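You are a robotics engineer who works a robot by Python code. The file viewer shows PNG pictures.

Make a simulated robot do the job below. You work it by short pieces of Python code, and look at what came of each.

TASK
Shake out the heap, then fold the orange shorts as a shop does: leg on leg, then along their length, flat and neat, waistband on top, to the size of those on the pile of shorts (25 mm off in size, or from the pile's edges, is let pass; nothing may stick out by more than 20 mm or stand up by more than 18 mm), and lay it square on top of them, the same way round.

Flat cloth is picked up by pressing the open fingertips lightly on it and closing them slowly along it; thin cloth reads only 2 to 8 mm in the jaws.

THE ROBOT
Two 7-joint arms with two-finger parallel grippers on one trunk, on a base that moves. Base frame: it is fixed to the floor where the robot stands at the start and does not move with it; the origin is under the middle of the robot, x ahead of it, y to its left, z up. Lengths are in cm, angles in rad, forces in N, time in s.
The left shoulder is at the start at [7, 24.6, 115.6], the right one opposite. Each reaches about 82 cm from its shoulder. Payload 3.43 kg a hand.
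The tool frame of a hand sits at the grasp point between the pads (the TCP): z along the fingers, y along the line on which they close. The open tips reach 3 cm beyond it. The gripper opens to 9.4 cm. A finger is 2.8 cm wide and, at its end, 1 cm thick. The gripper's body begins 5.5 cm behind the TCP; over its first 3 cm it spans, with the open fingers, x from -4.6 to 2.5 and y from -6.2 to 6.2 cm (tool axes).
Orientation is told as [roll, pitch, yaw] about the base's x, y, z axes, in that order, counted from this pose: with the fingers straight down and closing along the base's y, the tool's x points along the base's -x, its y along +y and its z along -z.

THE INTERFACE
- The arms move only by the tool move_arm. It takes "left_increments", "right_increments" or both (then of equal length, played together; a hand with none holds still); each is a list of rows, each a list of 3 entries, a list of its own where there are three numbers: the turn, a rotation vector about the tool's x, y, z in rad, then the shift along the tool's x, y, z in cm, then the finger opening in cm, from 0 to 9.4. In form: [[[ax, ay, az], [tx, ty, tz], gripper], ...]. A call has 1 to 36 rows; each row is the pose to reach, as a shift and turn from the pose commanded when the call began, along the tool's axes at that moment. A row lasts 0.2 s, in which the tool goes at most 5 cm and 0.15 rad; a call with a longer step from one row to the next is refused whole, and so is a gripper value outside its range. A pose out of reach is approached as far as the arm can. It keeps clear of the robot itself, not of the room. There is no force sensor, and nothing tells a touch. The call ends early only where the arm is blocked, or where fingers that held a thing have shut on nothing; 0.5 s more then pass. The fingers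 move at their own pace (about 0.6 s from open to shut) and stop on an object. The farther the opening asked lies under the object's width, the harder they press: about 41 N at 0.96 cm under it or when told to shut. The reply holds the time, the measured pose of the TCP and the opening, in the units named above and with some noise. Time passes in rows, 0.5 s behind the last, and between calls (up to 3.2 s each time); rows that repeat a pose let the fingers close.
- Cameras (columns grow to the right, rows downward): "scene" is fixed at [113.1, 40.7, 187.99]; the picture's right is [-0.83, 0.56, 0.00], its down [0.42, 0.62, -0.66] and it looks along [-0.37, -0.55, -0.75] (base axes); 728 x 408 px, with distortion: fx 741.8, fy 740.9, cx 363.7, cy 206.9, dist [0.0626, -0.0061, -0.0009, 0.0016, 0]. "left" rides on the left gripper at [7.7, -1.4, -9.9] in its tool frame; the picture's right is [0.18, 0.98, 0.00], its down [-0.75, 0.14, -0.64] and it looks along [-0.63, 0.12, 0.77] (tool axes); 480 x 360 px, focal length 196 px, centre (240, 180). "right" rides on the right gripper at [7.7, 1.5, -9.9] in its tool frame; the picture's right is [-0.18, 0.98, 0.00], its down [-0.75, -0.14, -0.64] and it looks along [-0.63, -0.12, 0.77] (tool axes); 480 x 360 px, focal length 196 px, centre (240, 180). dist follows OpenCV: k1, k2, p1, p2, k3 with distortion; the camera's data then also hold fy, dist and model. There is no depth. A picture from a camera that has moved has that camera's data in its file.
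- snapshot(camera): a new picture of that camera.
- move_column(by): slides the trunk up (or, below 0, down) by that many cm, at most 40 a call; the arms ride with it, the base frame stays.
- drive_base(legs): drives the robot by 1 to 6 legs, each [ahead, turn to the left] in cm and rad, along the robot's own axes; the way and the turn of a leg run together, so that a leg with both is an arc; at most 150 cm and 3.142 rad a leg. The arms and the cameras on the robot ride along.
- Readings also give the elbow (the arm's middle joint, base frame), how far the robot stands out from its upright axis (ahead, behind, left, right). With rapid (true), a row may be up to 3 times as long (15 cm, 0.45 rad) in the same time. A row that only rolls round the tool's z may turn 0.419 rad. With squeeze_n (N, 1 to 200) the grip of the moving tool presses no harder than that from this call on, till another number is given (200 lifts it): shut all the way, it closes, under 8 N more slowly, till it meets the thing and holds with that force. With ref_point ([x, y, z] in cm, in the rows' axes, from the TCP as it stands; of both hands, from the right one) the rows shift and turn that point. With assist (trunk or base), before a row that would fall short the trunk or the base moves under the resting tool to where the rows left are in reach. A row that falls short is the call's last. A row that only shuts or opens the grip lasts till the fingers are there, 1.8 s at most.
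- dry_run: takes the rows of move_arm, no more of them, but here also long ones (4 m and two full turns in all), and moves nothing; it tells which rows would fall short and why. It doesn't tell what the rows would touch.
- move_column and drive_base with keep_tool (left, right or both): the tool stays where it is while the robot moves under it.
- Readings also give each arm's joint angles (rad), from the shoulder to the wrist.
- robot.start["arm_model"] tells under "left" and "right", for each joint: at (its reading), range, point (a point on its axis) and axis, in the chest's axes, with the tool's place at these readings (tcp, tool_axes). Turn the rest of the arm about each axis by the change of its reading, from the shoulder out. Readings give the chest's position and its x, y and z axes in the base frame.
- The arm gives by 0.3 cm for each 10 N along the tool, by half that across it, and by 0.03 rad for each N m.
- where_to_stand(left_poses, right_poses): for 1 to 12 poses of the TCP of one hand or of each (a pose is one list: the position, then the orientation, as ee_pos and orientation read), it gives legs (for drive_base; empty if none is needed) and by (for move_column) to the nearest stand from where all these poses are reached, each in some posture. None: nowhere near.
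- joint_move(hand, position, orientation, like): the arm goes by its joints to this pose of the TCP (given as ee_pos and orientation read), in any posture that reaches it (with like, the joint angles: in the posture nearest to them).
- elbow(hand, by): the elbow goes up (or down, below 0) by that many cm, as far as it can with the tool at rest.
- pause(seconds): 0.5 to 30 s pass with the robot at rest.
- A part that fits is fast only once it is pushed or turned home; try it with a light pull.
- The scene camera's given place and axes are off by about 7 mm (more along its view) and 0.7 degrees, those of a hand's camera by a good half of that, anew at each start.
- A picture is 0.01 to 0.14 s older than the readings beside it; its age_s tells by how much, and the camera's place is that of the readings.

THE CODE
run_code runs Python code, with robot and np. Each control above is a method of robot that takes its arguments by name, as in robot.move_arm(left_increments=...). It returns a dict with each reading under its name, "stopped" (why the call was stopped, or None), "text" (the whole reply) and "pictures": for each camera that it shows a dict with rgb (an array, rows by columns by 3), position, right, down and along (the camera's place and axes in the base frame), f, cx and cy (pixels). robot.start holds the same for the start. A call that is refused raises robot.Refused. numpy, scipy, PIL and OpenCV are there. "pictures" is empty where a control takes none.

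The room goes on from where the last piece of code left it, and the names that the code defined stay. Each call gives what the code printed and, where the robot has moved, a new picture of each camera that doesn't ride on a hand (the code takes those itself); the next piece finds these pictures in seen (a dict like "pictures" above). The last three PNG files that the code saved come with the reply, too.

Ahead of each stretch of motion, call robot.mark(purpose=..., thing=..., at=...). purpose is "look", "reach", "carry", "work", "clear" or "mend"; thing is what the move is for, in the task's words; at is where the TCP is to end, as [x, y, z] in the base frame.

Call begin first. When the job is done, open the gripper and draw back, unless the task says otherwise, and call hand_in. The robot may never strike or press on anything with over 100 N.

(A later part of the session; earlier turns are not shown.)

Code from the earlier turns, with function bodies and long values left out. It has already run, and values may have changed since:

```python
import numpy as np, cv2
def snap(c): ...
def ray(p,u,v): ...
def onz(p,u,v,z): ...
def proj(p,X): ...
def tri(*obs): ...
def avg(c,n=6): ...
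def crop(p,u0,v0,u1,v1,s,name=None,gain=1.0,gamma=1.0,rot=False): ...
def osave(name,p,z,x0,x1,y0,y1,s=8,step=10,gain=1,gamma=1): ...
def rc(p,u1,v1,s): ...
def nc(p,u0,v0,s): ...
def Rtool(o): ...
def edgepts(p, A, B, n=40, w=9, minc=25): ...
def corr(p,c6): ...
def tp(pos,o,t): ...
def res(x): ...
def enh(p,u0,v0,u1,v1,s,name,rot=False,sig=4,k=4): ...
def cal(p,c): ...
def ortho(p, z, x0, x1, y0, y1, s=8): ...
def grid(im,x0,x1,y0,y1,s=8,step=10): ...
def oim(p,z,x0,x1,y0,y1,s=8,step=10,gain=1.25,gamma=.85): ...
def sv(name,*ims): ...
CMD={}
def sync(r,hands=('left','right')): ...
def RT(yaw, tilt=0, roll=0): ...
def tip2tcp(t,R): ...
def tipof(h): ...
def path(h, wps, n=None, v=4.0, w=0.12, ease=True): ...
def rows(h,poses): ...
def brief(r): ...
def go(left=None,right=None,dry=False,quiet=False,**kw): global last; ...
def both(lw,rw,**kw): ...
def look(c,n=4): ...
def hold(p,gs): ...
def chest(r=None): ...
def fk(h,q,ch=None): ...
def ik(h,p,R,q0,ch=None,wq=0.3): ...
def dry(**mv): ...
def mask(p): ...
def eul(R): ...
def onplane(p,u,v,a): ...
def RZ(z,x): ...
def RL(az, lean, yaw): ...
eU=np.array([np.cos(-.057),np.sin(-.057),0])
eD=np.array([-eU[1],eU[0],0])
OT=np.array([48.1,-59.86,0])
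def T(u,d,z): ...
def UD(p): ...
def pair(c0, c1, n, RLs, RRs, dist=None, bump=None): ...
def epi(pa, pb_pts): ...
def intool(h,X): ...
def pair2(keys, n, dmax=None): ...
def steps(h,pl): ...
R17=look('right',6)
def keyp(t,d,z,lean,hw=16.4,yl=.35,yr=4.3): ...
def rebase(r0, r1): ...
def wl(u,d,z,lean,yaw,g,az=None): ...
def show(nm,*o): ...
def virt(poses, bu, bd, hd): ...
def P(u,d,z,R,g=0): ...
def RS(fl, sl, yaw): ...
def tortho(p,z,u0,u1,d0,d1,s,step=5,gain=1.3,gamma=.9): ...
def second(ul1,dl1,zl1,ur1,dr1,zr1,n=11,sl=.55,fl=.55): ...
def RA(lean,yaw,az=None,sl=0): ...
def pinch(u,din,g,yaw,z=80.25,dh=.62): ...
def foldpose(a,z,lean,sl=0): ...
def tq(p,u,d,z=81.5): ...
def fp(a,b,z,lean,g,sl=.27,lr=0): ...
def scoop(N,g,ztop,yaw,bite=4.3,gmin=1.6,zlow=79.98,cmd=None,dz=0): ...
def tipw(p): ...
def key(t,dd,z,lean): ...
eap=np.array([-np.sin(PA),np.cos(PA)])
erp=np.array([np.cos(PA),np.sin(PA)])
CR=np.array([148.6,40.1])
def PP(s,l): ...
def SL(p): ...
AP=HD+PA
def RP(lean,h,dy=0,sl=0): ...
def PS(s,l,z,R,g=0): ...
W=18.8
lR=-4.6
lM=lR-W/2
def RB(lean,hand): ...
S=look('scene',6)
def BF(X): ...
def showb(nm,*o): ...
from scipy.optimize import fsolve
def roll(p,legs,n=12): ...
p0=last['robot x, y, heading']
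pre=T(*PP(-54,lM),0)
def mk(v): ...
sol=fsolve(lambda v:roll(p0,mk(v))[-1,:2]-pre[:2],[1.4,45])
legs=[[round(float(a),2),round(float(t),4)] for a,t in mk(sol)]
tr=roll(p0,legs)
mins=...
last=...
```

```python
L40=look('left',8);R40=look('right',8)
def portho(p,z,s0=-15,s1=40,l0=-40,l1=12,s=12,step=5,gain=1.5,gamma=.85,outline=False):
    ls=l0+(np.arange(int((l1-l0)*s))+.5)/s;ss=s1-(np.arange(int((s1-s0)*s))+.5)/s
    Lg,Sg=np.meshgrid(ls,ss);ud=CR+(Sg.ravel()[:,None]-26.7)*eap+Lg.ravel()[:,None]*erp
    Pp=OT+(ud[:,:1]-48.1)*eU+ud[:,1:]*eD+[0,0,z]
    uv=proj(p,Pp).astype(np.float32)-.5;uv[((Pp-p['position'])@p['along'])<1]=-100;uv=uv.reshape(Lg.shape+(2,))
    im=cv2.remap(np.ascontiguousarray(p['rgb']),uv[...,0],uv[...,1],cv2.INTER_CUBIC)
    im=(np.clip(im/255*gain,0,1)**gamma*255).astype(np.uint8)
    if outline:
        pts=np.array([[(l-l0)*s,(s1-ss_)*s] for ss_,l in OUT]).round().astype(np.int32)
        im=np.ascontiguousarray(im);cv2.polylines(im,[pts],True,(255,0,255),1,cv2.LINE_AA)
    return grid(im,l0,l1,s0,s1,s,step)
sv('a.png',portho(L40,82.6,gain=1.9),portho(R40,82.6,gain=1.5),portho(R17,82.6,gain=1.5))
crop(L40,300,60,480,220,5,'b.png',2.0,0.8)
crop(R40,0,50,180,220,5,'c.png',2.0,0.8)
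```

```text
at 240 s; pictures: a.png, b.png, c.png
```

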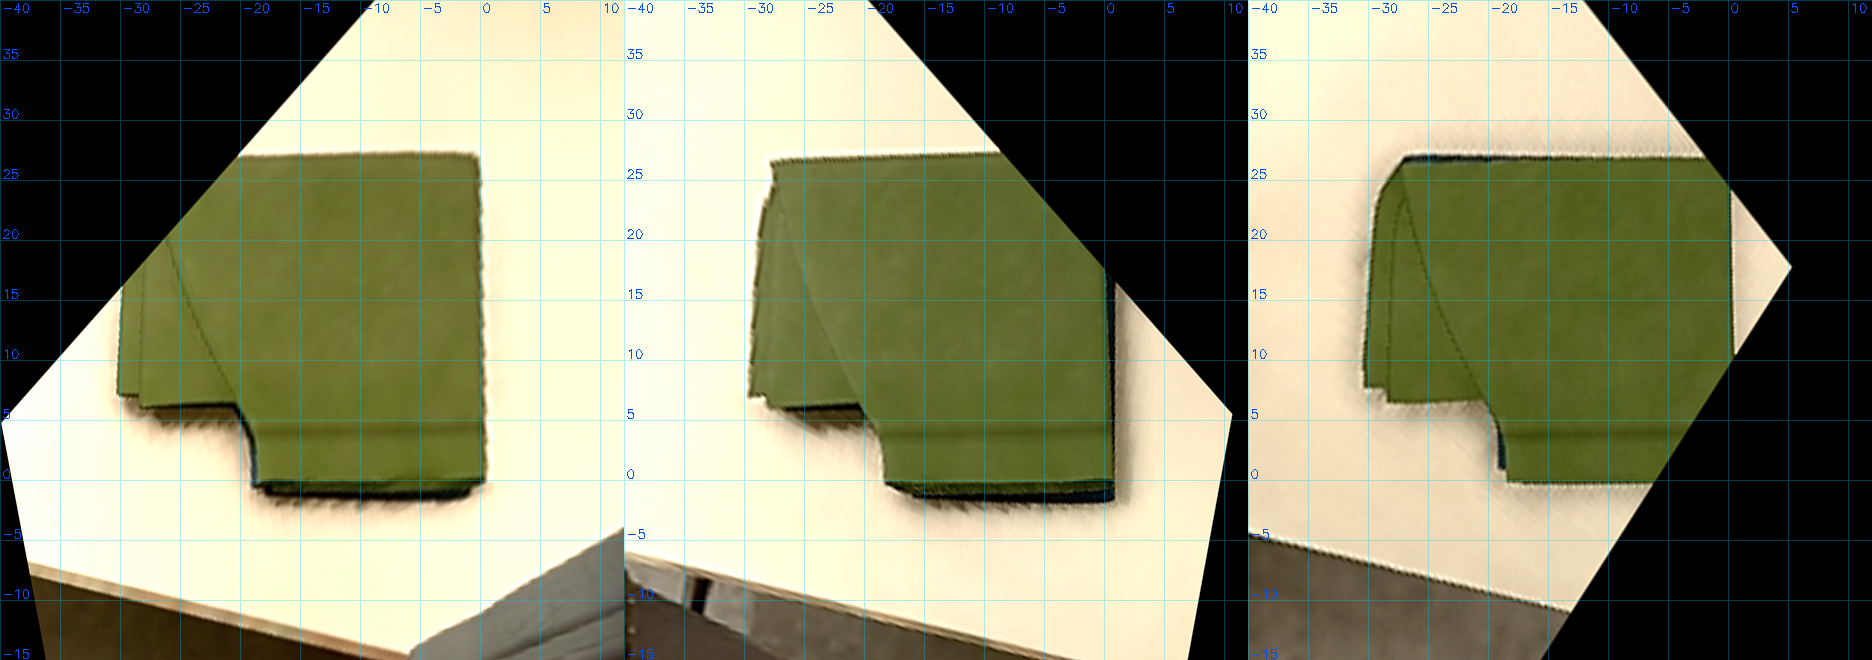

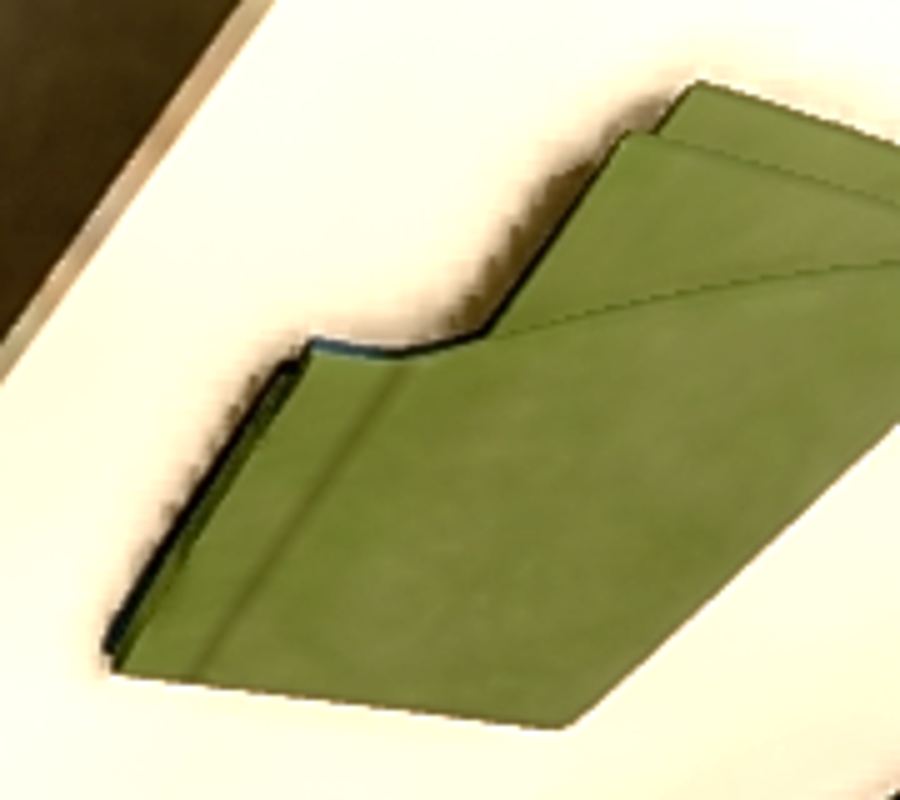

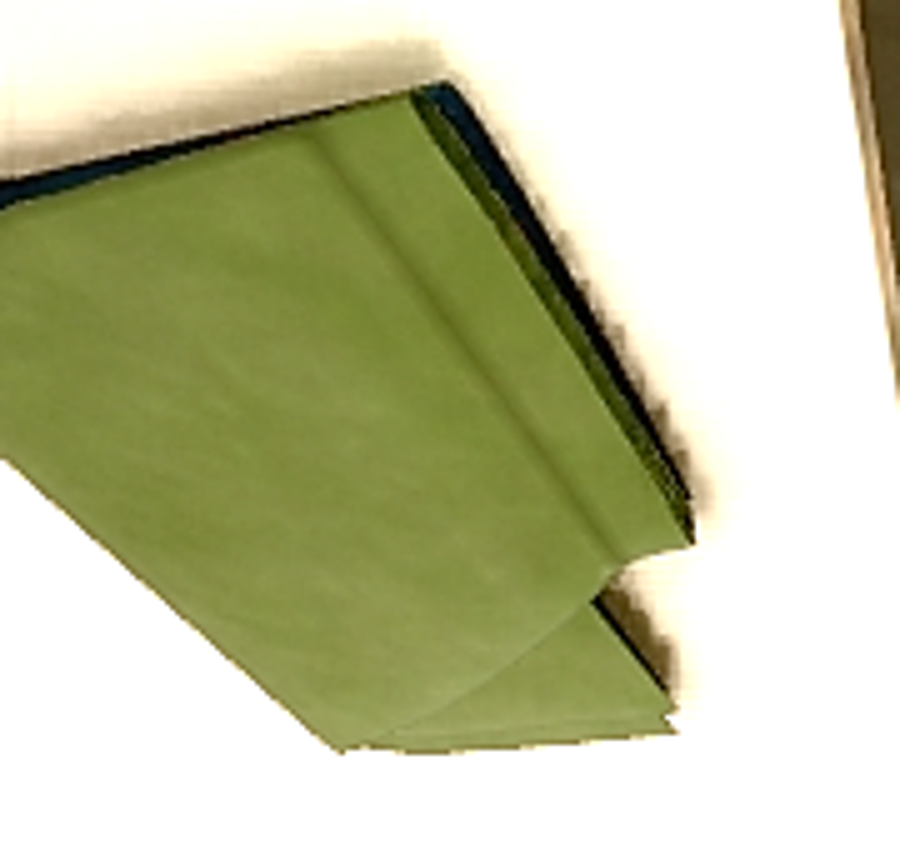

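```python
OUT=[(0,0.2),(26.8,0),(26.7,-27.3),(23.5,-29.3),(7.5,-30.2),(7.3,-28.3),(6.3,-28.3),(6.5,-20.5),(3.5,-19),(0,-18.5)]
# chest bottom from the last scene picture that showed it (front face 10 cm ahead of the old stand)
zs=[]
for px in ((63,140),(242,78)):
    o,d=ray(S,*px);fo=np.array([np.cos(1.562),np.sin(1.562),0]);t=(10-(o-[87.27,-75.61,0])@fo)/(d@fo);zs.append((o+t*d)[2]);print((o+t*d).round(1))
if min(zs)>96:
    robot.mark(purpose='carry',thing='folded orange shorts, onto the pile of shorts',at=[float(v) for v in PS(2.5,lR,95.8,RP(0,'right'))[0]])
    r0=last;r=robot.move_column(by=-12.2)
    for h in CMD: CMD[h][0]=CMD[h][0]+[0,0,r['chest position'][2]-r0['chest position'][2]]
    last=r;brief(r)
    r0=last;r=robot.drive_base(legs=[[30.0,0.006]]);rebase(r0,r);last=r;brief(r)
    x,y,h=r['robot x, y, heading'];print('base s,l',SL([x,y,0]).round(2),'heading err',h-AP,SL(tipof('left')),SL(tipof('right')))
    Lc=look('left',4);Rc=look('right',4)
    sv('a.png',cv2.resize(Lc['rgb'].astype(np.uint8),None,fx=1.8,fy=1.8),cv2.resize(Rc['rgb'].astype(np.uint8),None,fx=1.8,fy=1.8))
```

```text
[104.2 -65.8  98.7]
[ 70.3 -65.5  97.5]
t=241.7 stopped=None
 left: tip [137.27 -82.55  95.71] err [ 0.16  0.35 -0.06] rot 0.008 grip 0.79 q [2.271, 0.777, 1.464, 2.354, -0.375, -1.819, 0.531] elbow [105.1, -92.4, 118.1]
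 right: tip [155.71 -79.23  95.73] err [ 0.1   0.28 -0.17] rot 0.008 grip 0.76 q [2.45, 0.75, 1.307, 2.354, -0.351, -1.693, 0.401] elbow [189.2, -79.1, 121.0] 
 base [152.1, -108.79, 1.748] chest z 103.71
t=244.2 stopped=None
 left: tip [131.83 -52.88  95.67] err [ 0.15  0.35 -0.06] rot 0.002 grip 0.79 q [2.272, 0.775, 1.464, 2.354, -0.374, -1.817, 0.532] elbow [99.7, -62.7, 118.1]
 right: tip [150.25 -49.56  95.65] err [ 0.09  0.28 -0.17] rot 0.004 grip 0.76 q [2.449, 0.75, 1.307, 2.354, -0.351, -1.693, 0.401] elbow [183.8, -49.6, 121.0] 
 base [146.27, -79.31, 1.754] chest z 103.71
base s,l [-25.35 -14.16   0.  ] heading err 0.00020367320510339404 [  2.954 -23.774  95.73 ] [ 2.928 -4.964 95.82 ]
at 244 s; pictures: scene, a.png
```

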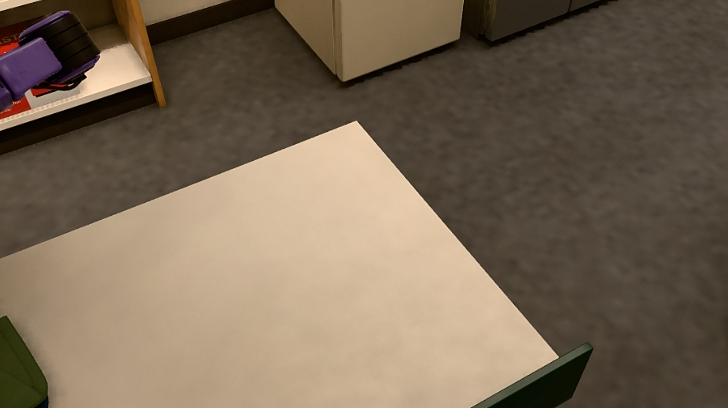

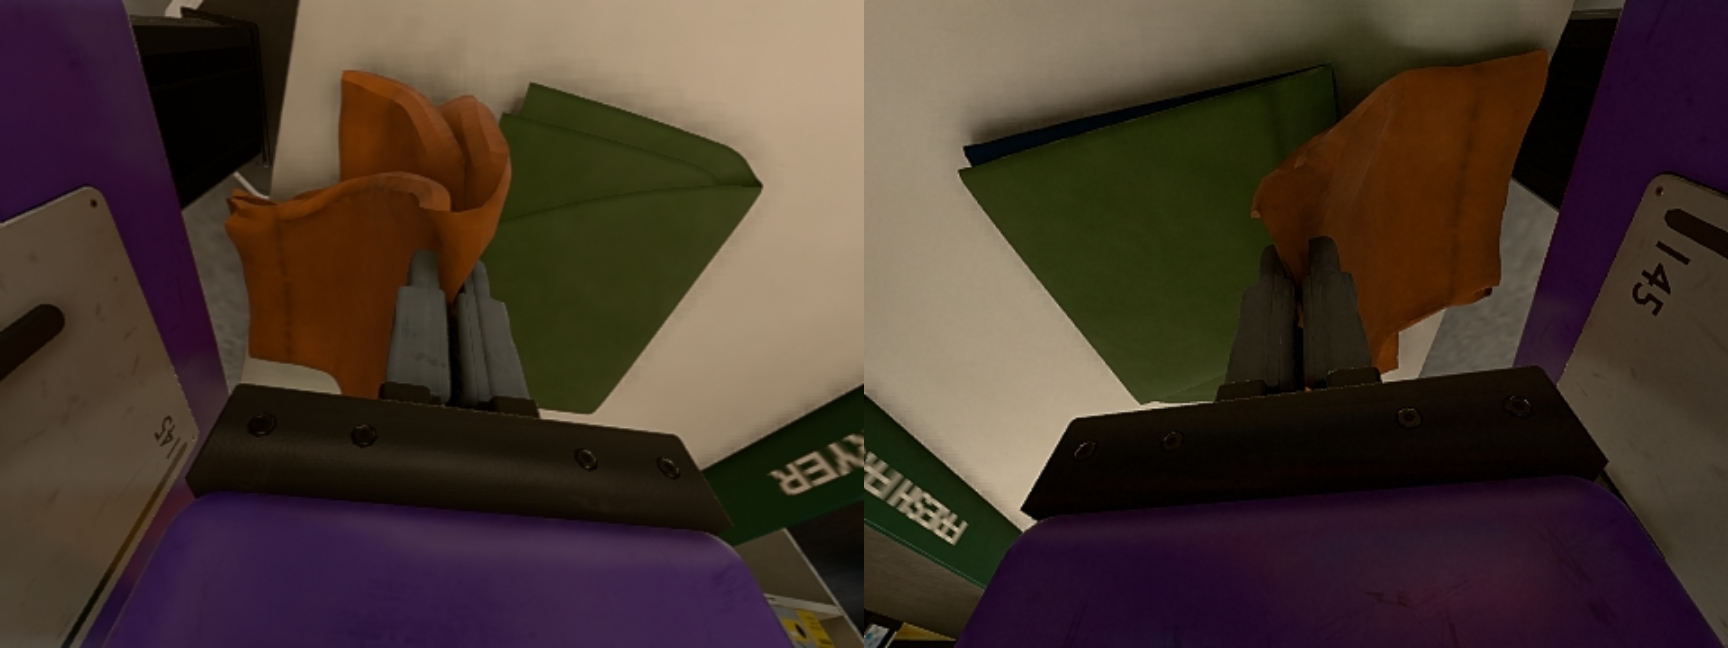

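```python
lR=-4.8
def lk(t,s,z,le,l=None,ds=0,dy=0):
    l=lR if l is None else l
    return (t,T(*PP(s-ds,l-W),z),RP(le,'left',dy),T(*PP(s+ds,l),z),RP(le,'right',dy))
mv=pair2([lk(1,8.5,94.6,-.08),lk(2,13,91.8,-.25),lk(3,16.8,89,-.43),lk(3.8,19.6,87.2,-.57)],13,dmax=W)
print(steps('left',mv['left']),steps('right',mv['right']))
if dry(**mv):
    robot.mark(purpose='carry',thing='folded orange shorts, onto the pile of shorts',at=[float(v) for v in PS(23.7,lR,84.6,RP(-.8,'right'))[0]])
    r=go(**mv)
    L41=look('left',6);R41=look('right',6)
    sv('a.png',cv2.resize(L41['rgb'].astype(np.uint8),None,fx=1.8,fy=1.8),cv2.resize(R41['rgb'].astype(np.uint8),None,fx=1.8,fy=1.8))
    sv('b.png',portho(L41,83.5,gain=1.7,outline=True),portho(R41,83.5,gain=1.7,outline=True))
```

```text
(np.float64(1.97), 0.059) (np.float64(1.99), 0.059)
every row is in reach
t=247.5 stopped=None
 left: tip [129.01 -36.56  87.17] err [ 0.2   0.25 -0.03] rot 0.006 grip 0.79 q [1.85, 0.401, 1.229, 1.368, -0.052, -2.194, 0.106] elbow [107.2, -51.8, 110.4]
 right: tip [147.35 -33.26  87.05] err [ 0.06  0.14 -0.15] rot 0.004 grip 0.76 q [1.953, 0.365, 1.072, 1.375, 0.0, -2.093, -0.024] elbow [172.1, -40.4, 112.8]
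 left joints allow a turn about the tool's z of: [3.665, -3.665]
 right joints allow a turn about the tool's z of: [3.665, -3.665] 
 base [146.27, -79.31, 1.754] chest z 103.72
at 248 s; pictures: scene, a.png, b.png
```

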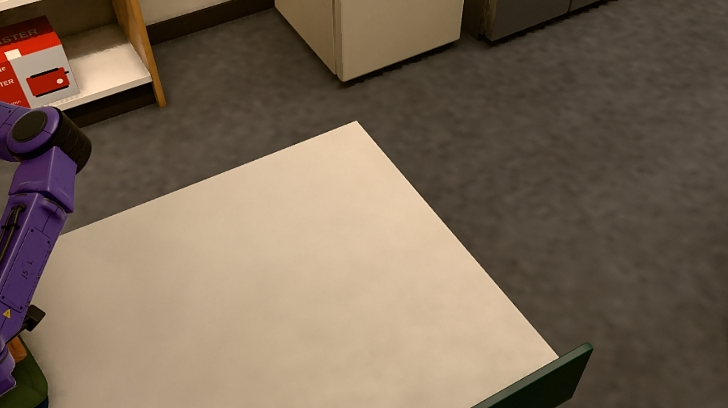

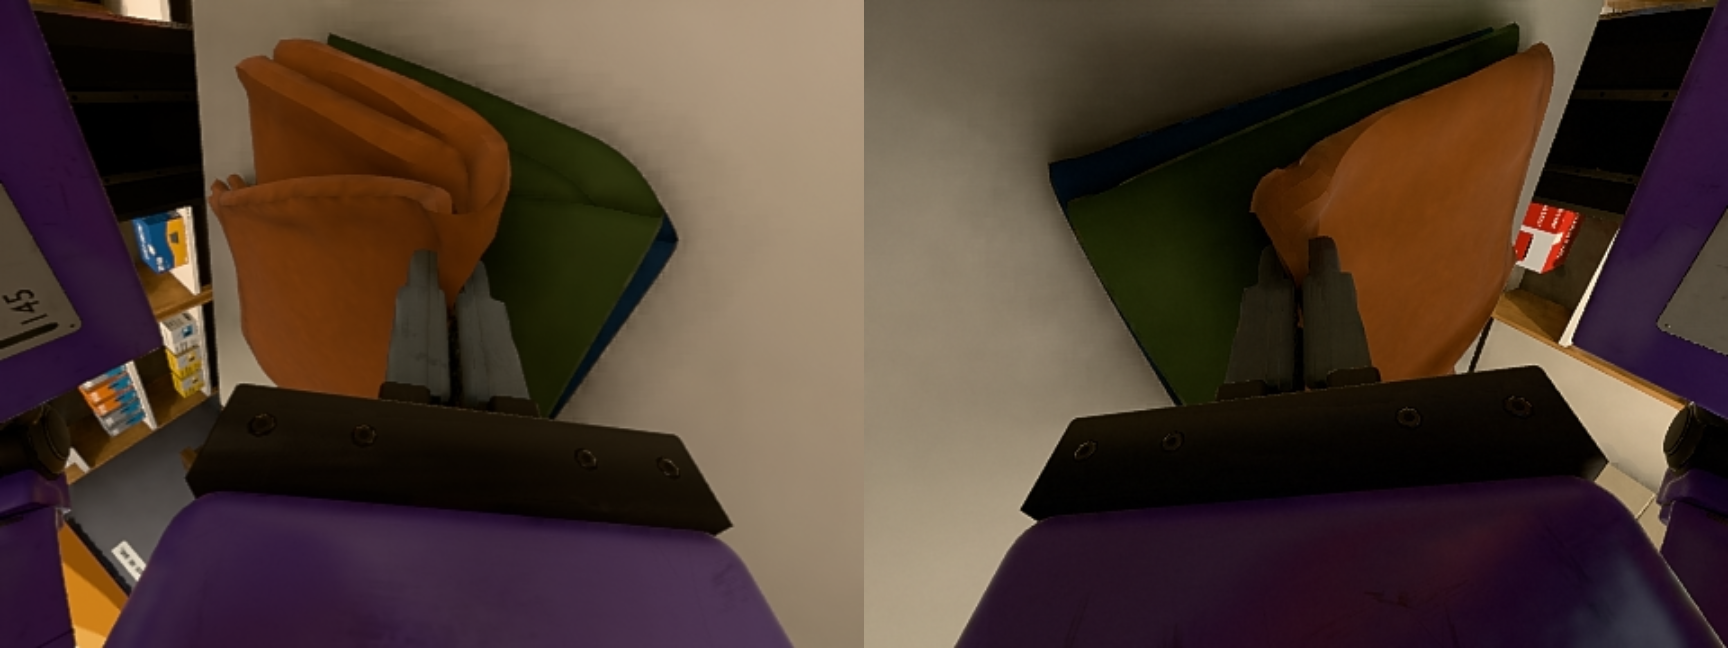

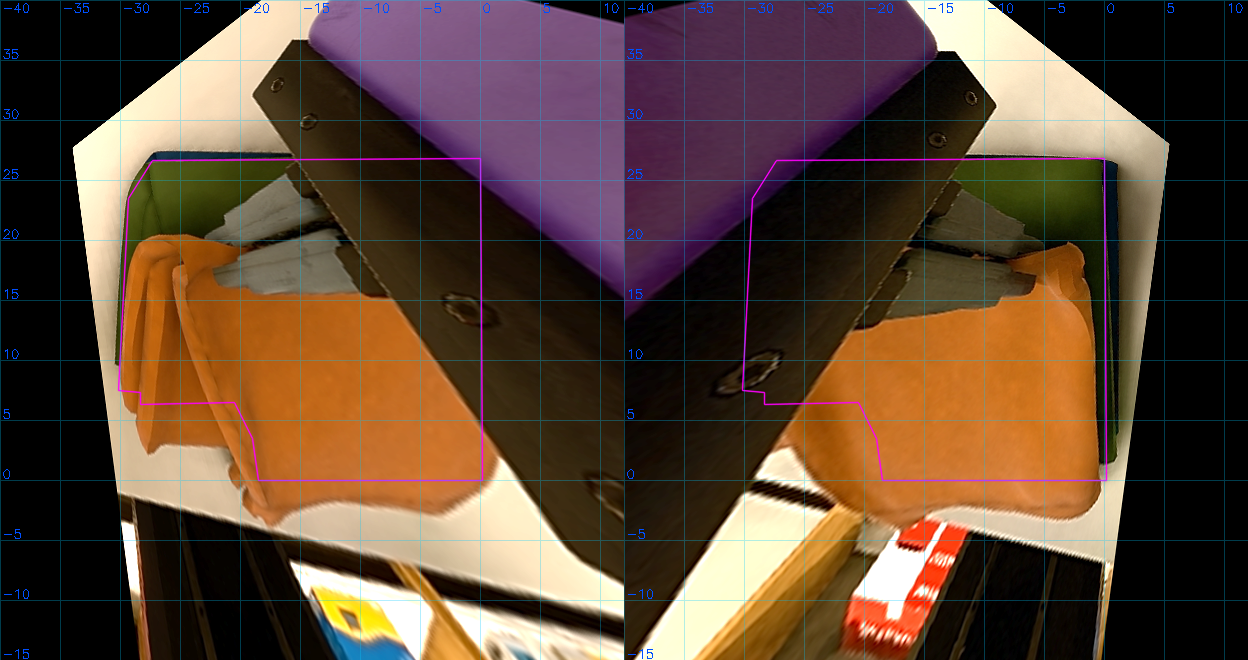

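```python
mv=pair2([lk(1,22.2,85.6,-.7),lk(1.8,24.0,84.5,-.8)],7,dmax=W)
print(steps('left',mv['left']),steps('right',mv['right']))
if dry(**mv):
    r=go(**mv)
    L42=look('left',6);R42=look('right',6)
    print(SL(L42['position']).round(1),SL(R42['position']).round(1))
    sv('a.png',np.array(crop(L42,0,0,480,360,1.9,None,1.4,.85)),np.array(crop(R42,0,0,480,360,1.9,None,1.4,.85)))
    sv('b.png',portho(L42,84,gain=1.7,outline=True),portho(R42,84,gain=1.7,outline=True))
```

```text
(np.float64(1.12), 0.041) (np.float64(1.12), 0.041)
every row is in reach
t=249.5 stopped=None
 left: tip [128.27 -32.39  84.55] err [0.25 0.1  0.06] rot 0.005 grip 0.83 q [1.716, 0.086, 1.026, 0.75, 0.499, -2.681, 0.171] elbow [115.5, -48.2, 106.4]
 right: tip [146.55 -29.13  84.54] err [ 0.07 -0.03  0.02] rot 0.011 grip 0.83 q [1.744, 0.066, 0.932, 0.747, 0.562, -2.656, 0.112] elbow [163.5, -39.5, 106.9]
 left joints allow a turn about the tool's z of: [3.316, -3.316]
 right joints allow a turn about the tool's z of: [3.316, -3.316] 
 base [146.27, -79.31, 1.754] chest z 103.66
[ 32.1 -31.4  95. ] [32.4  3.1 94.4]
at 250 s; pictures: scene, a.png, b.png
```

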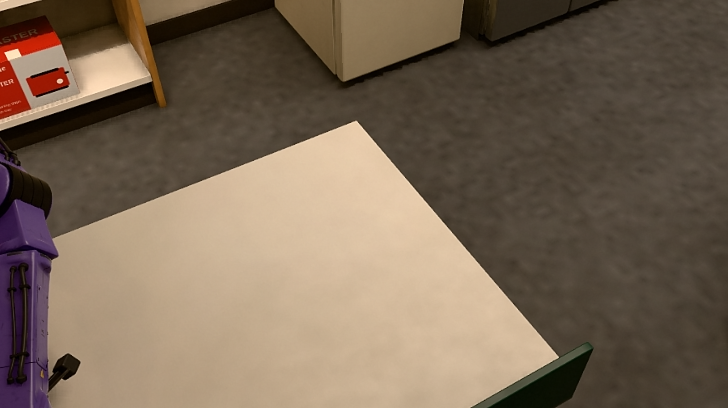

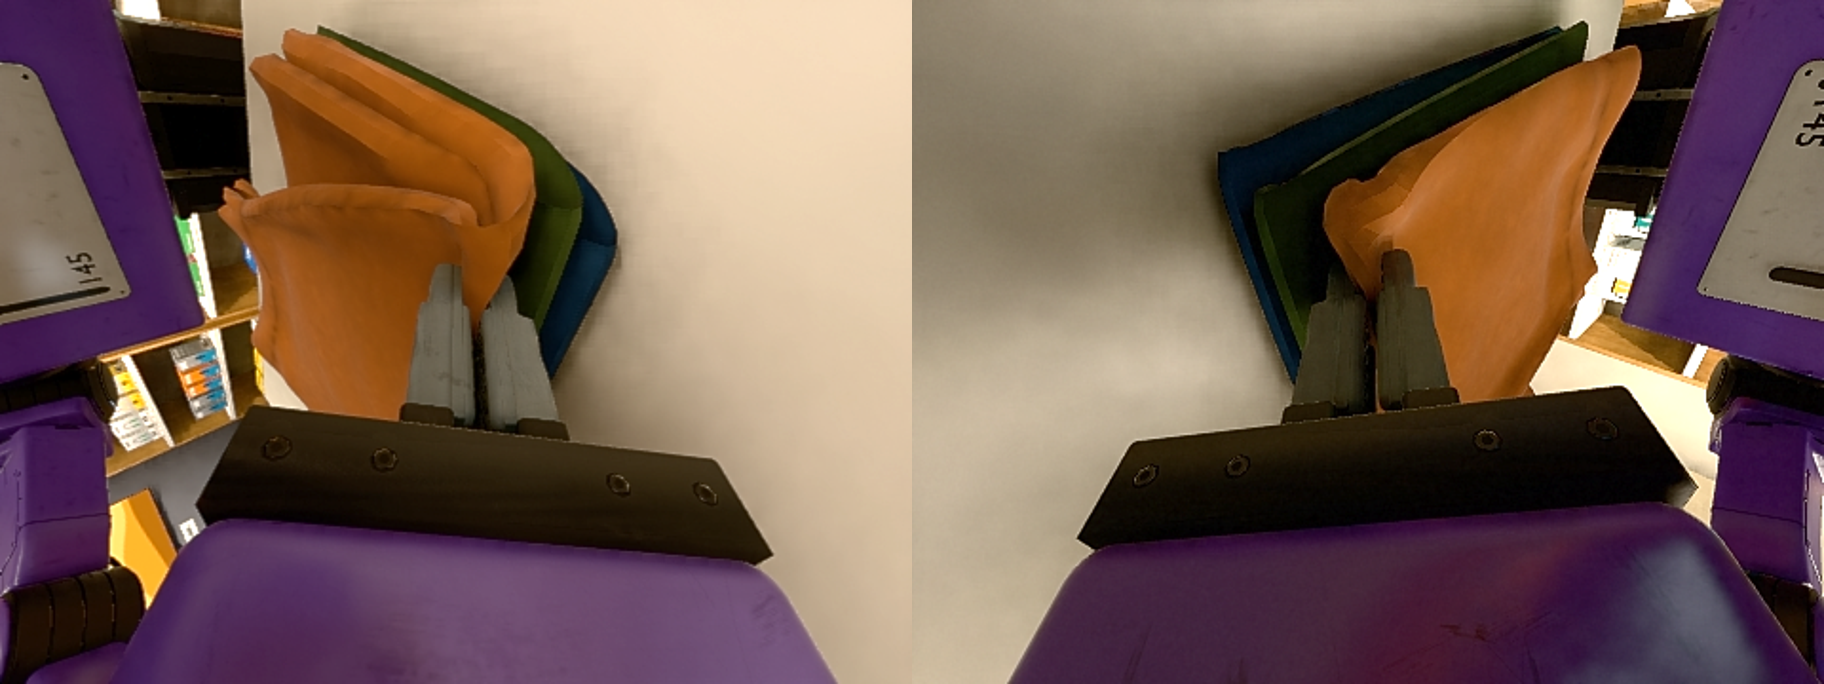

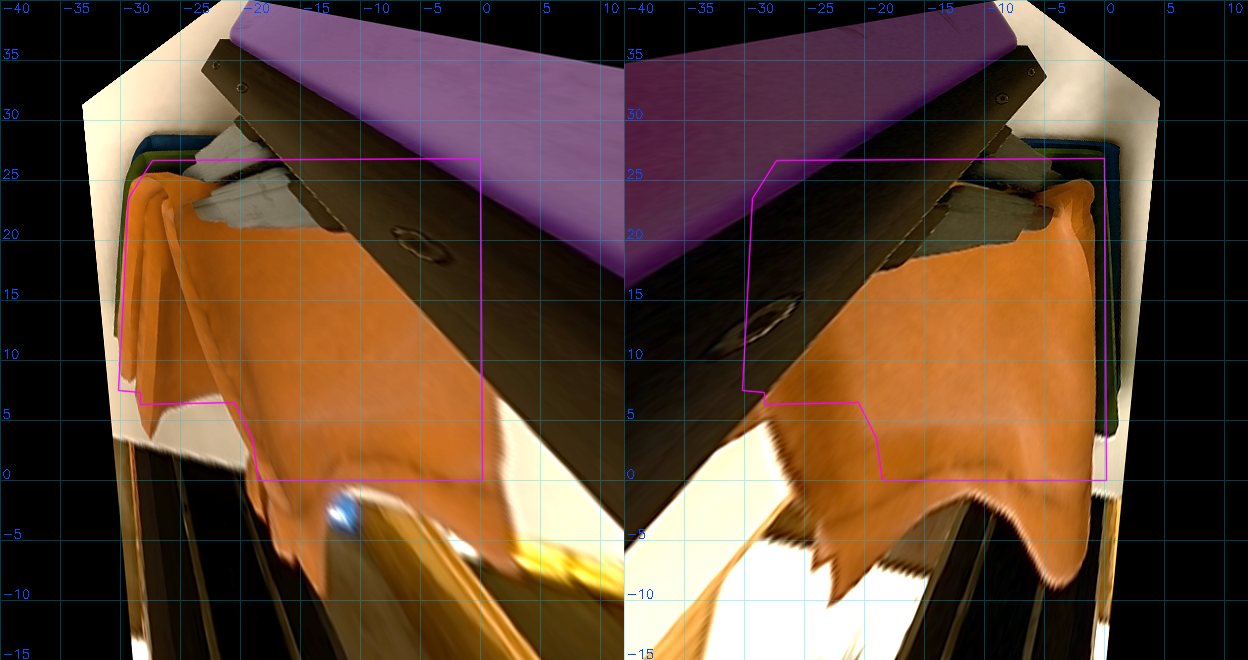

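```python
def showp(nm,*o):
    X,e=tri(*o);print(nm,'s,l,z',SL(X).round(1),e)
crop(L42,90,0,290,220,4,'a.png',1.5,0.85)
crop(R42,250,0,430,220,4,'b.png',1.5,0.85)
l=nc(L42,0,0,1.9);q=nc(R42,0,0,1.9)
showp('waist left tip',l(220,211),q(1595-912,270))
showp('waist left tip2',l(228,188),q(1583-912,300))
showp('waist right',l(253,345),q(1640-912,58))
```

```text
waist left tip s,l,z [ -1.  -17.   86.1] [0.0, 0.0]
waist left tip2 s,l,z [  0.6 -19.4  85.9] [0.22, 0.22]
waist right s,l,z [-2.  -1.7 85.5] [0.0, 0.0]
at 250 s; pictures: a.png, b.png
```

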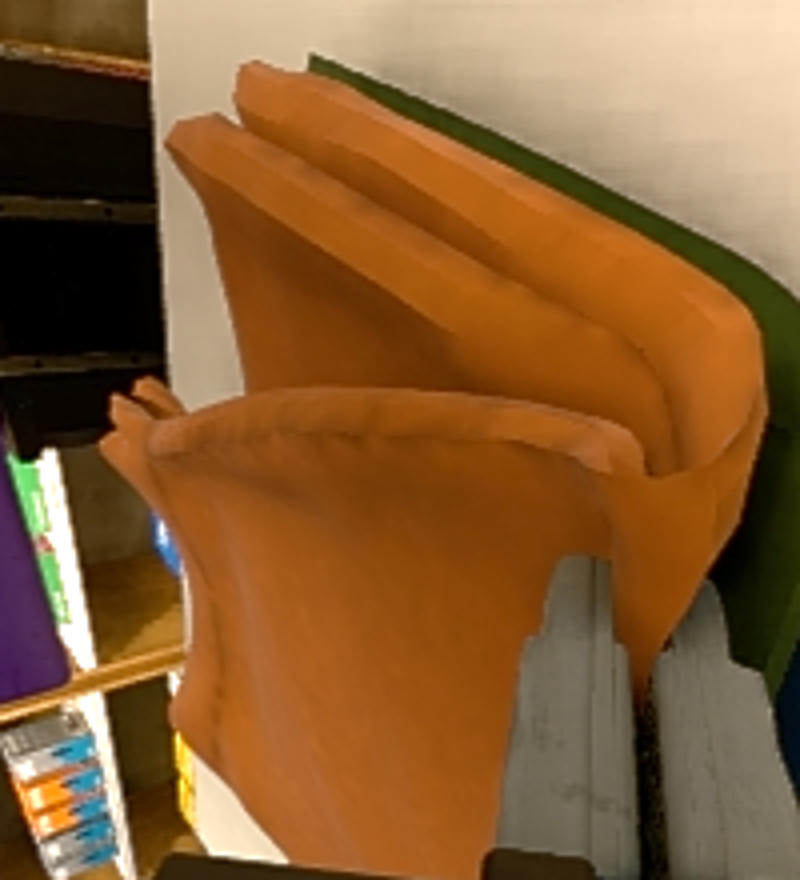

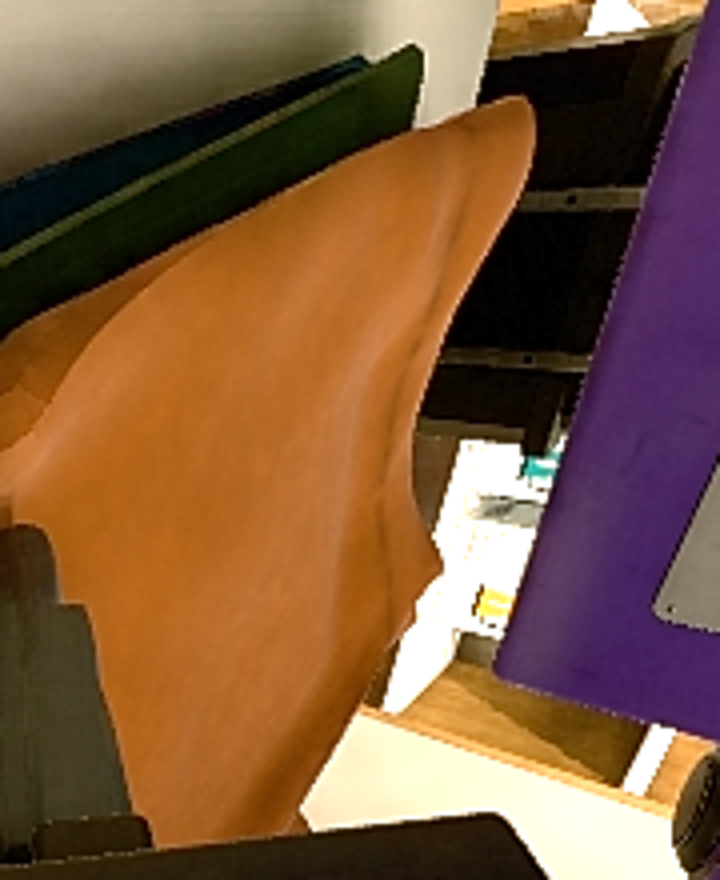

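```python
def lowf(h,sf,zf,lam,g,l):
    # pose from the inner tip edge of the lower (far) finger
    s=sf-g/2*np.cos(lam);z=zf+g/2*np.sin(lam)
    return (T(*PP(s,l),z),RP(-lam,h),g)
mvs={}
for h,l,s1 in (('left',lR-W+.1,24.55),('right',lR+.1,24.85)):
    a=[PS(24+(s1-24)*t,l,84.5-.1*t,RP(-.8+.05*t,h)) for t in (.45,.85,1)]
    mvs[h]=a
print(steps('left',mvs['left']),steps('right',mvs['right']))
save={h:list(CMD[h]) for h in CMD}
rel={}
for h,l,s1 in (('left',lR-W+.1,24.55),('right',lR+.1,24.85)):
    sf=s1+.3
    ks=[lowf(h,sf,84.05,.75,1.8,l),lowf(h,sf,83.95,.75,3.0,l),lowf(h,sf+.1,83.9,.74,4.2,l),lowf(h,sf+.6,83.85,.72,5.2,l),lowf(h,sf+1.7,83.85,.68,5.6,l),lowf(h,sf+3,84.0,.63,5.6,l),lowf(h,sf+4,84.9,.57,5.6,l),lowf(h,sf+4.4,86.8,.5,5.6,l)]
    a=[(tip2tcp(t,R),R,g) for t,R,g in ks]
    CMD[h]=list(a[-1])
    b=path(h,[(T(*PP(25.5,l),93),RP(-.35,h),5),(T(*PP(21,l),99),RP(-.15,h),3),(T(*PP(15,l),102),RP(0,h),1.5)],n=9)
    rel[h]=a+b;CMD[h]=list(mvs[h][-1]);print(h,steps(h,rel[h]))
for h in CMD: CMD[h]=save[h]
if dry(left=mvs['left']+rel['left'],right=mvs['right']+rel['right']):
    go(**mvs,quiet=True)
    robot.mark(purpose='clear',thing='folded orange shorts on the pile',at=[float(v) for v in rel['right'][-1][0]])
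    r=go(**rel)
    L43=look('left',8);R43=look('right',8)
    print(SL(L43['position']).round(1),SL(R43['position']).round(1))
    sv('a.png',np.array(crop(L43,100,0,400,240,3,None,1.4,.85)),np.array(crop(R43,80,0,380,240,3,None,1.4,.85)))
    sv('b.png',portho(L43,84.5,-8,35,-38,8,18,gain=1.6,outline=True),portho(R43,84.5,-8,35,-38,8,18,gain=1.6,outline=True))
```

```text
(np.float64(0.22), 0.023) (np.float64(0.35), 0.023)
left (np.float64(2.76), 0.075)
right (np.float64(2.77), 0.074)
every row is in reach
t=254.9 stopped=None
 left: tip [129.93 -41.12 101.98] err [ 0.19  0.2  -0.02] rot 0.002 grip 1.66 q [2.438, 0.597, 1.22, 1.873, -0.253, -1.888, 0.175] elbow [103.8, -62.3, 122.5]
 right: tip [148.34 -37.73 101.84] err [ 0.13  0.18 -0.16] rot 0.005 grip 1.4 q [2.442, 0.614, 1.213, 1.883, -0.258, -1.885, 0.162] elbow [180.2, -48.4, 122.4]
 left joints allow a turn about the tool's z of: [4.014, -3.316]
 right joints allow a turn about the tool's z of: [3.316, -4.014] 
 base [146.27, -79.31, 1.754] chest z 103.74
[ 13.4 -31.3 115.1] [ 13.8   3.3 114.8]
at 255 s; pictures: scene, a.png, b.png
```

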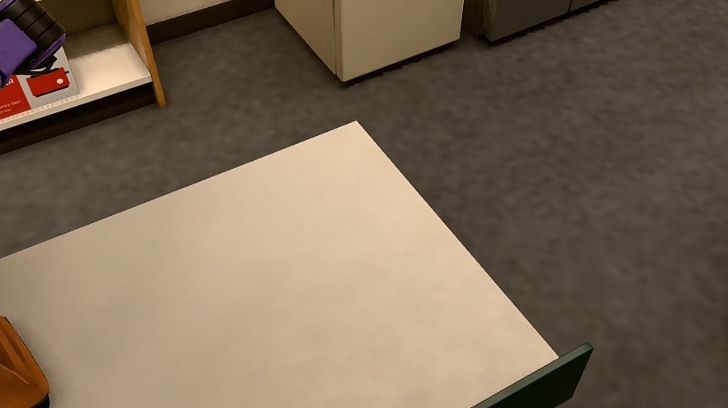

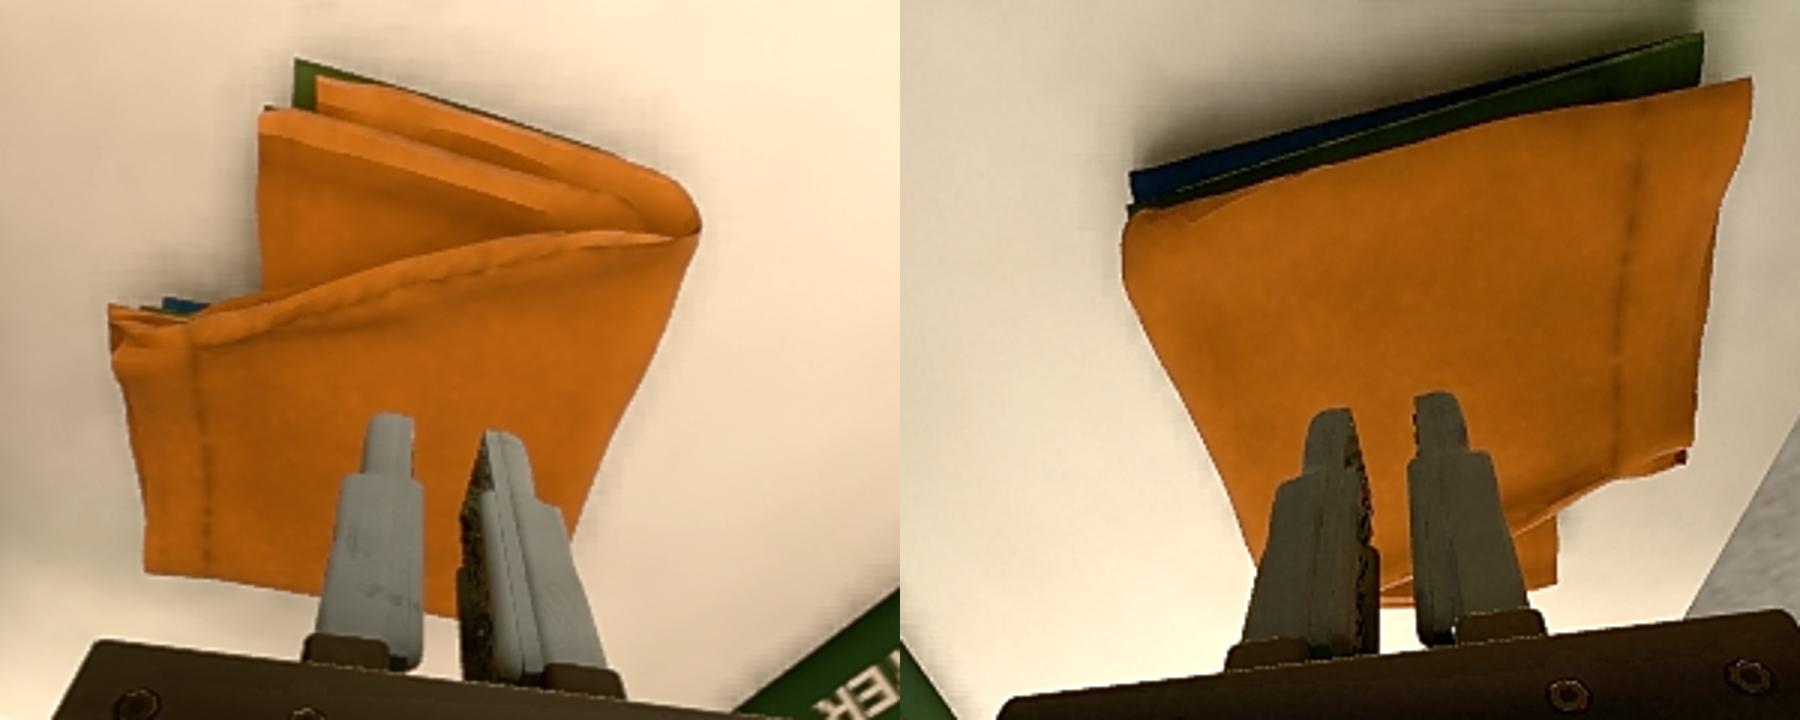

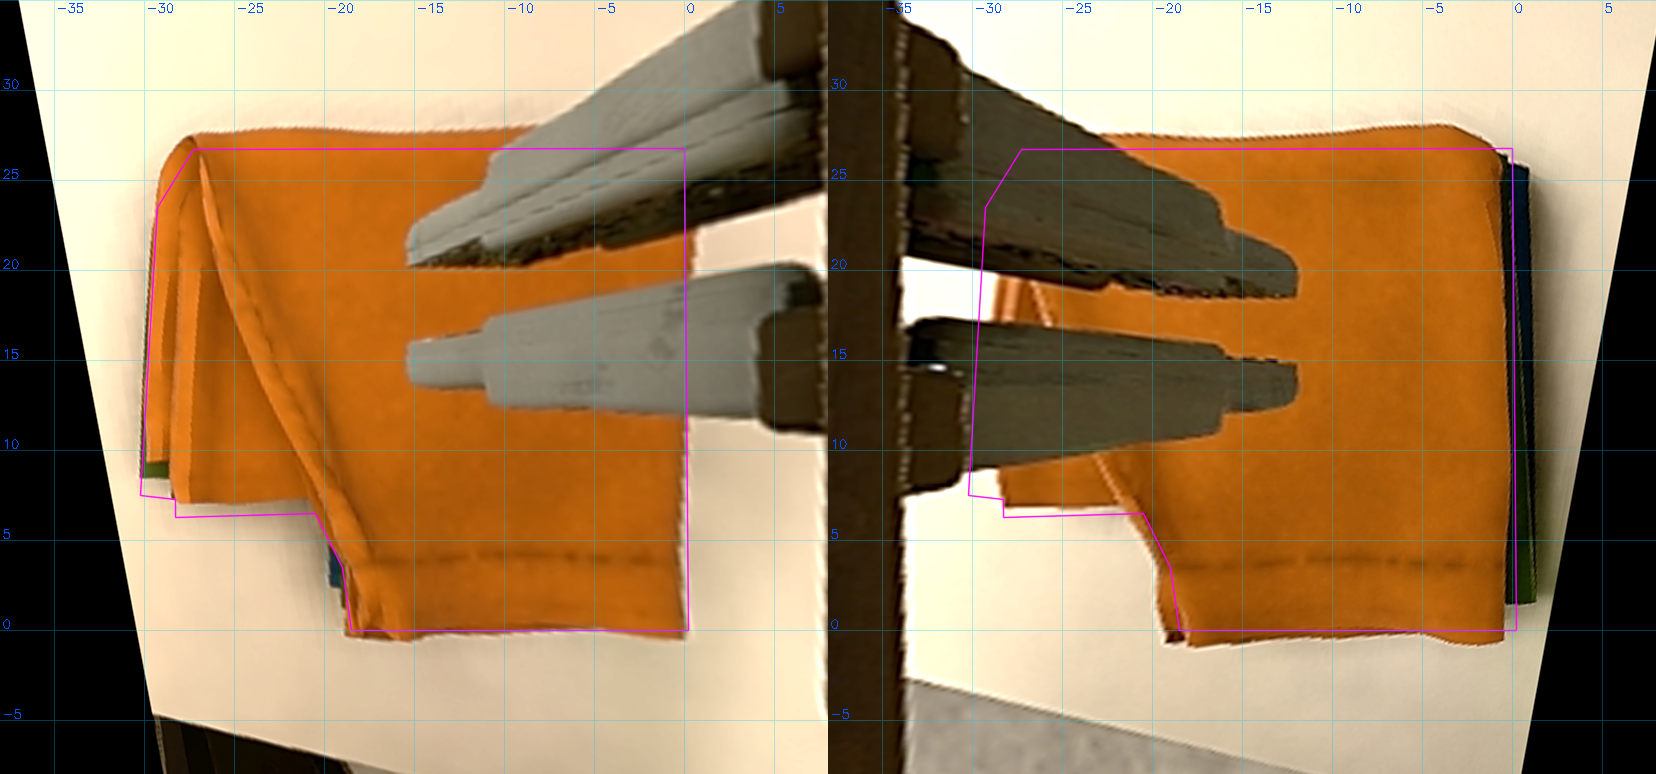

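```python
L44=look('left',24);R44=look('right',24);S44=look('scene',12)
crop(L44,125,10,345,210,5,'a.png',1.4,.9)
crop(R44,140,0,380,210,5,'b.png',1.5,.9)
crop(S44,0,300,80,408,9,'c.png',2.0,.85)
```

```text
at 255 s; pictures: a.png, b.png, c.png
```

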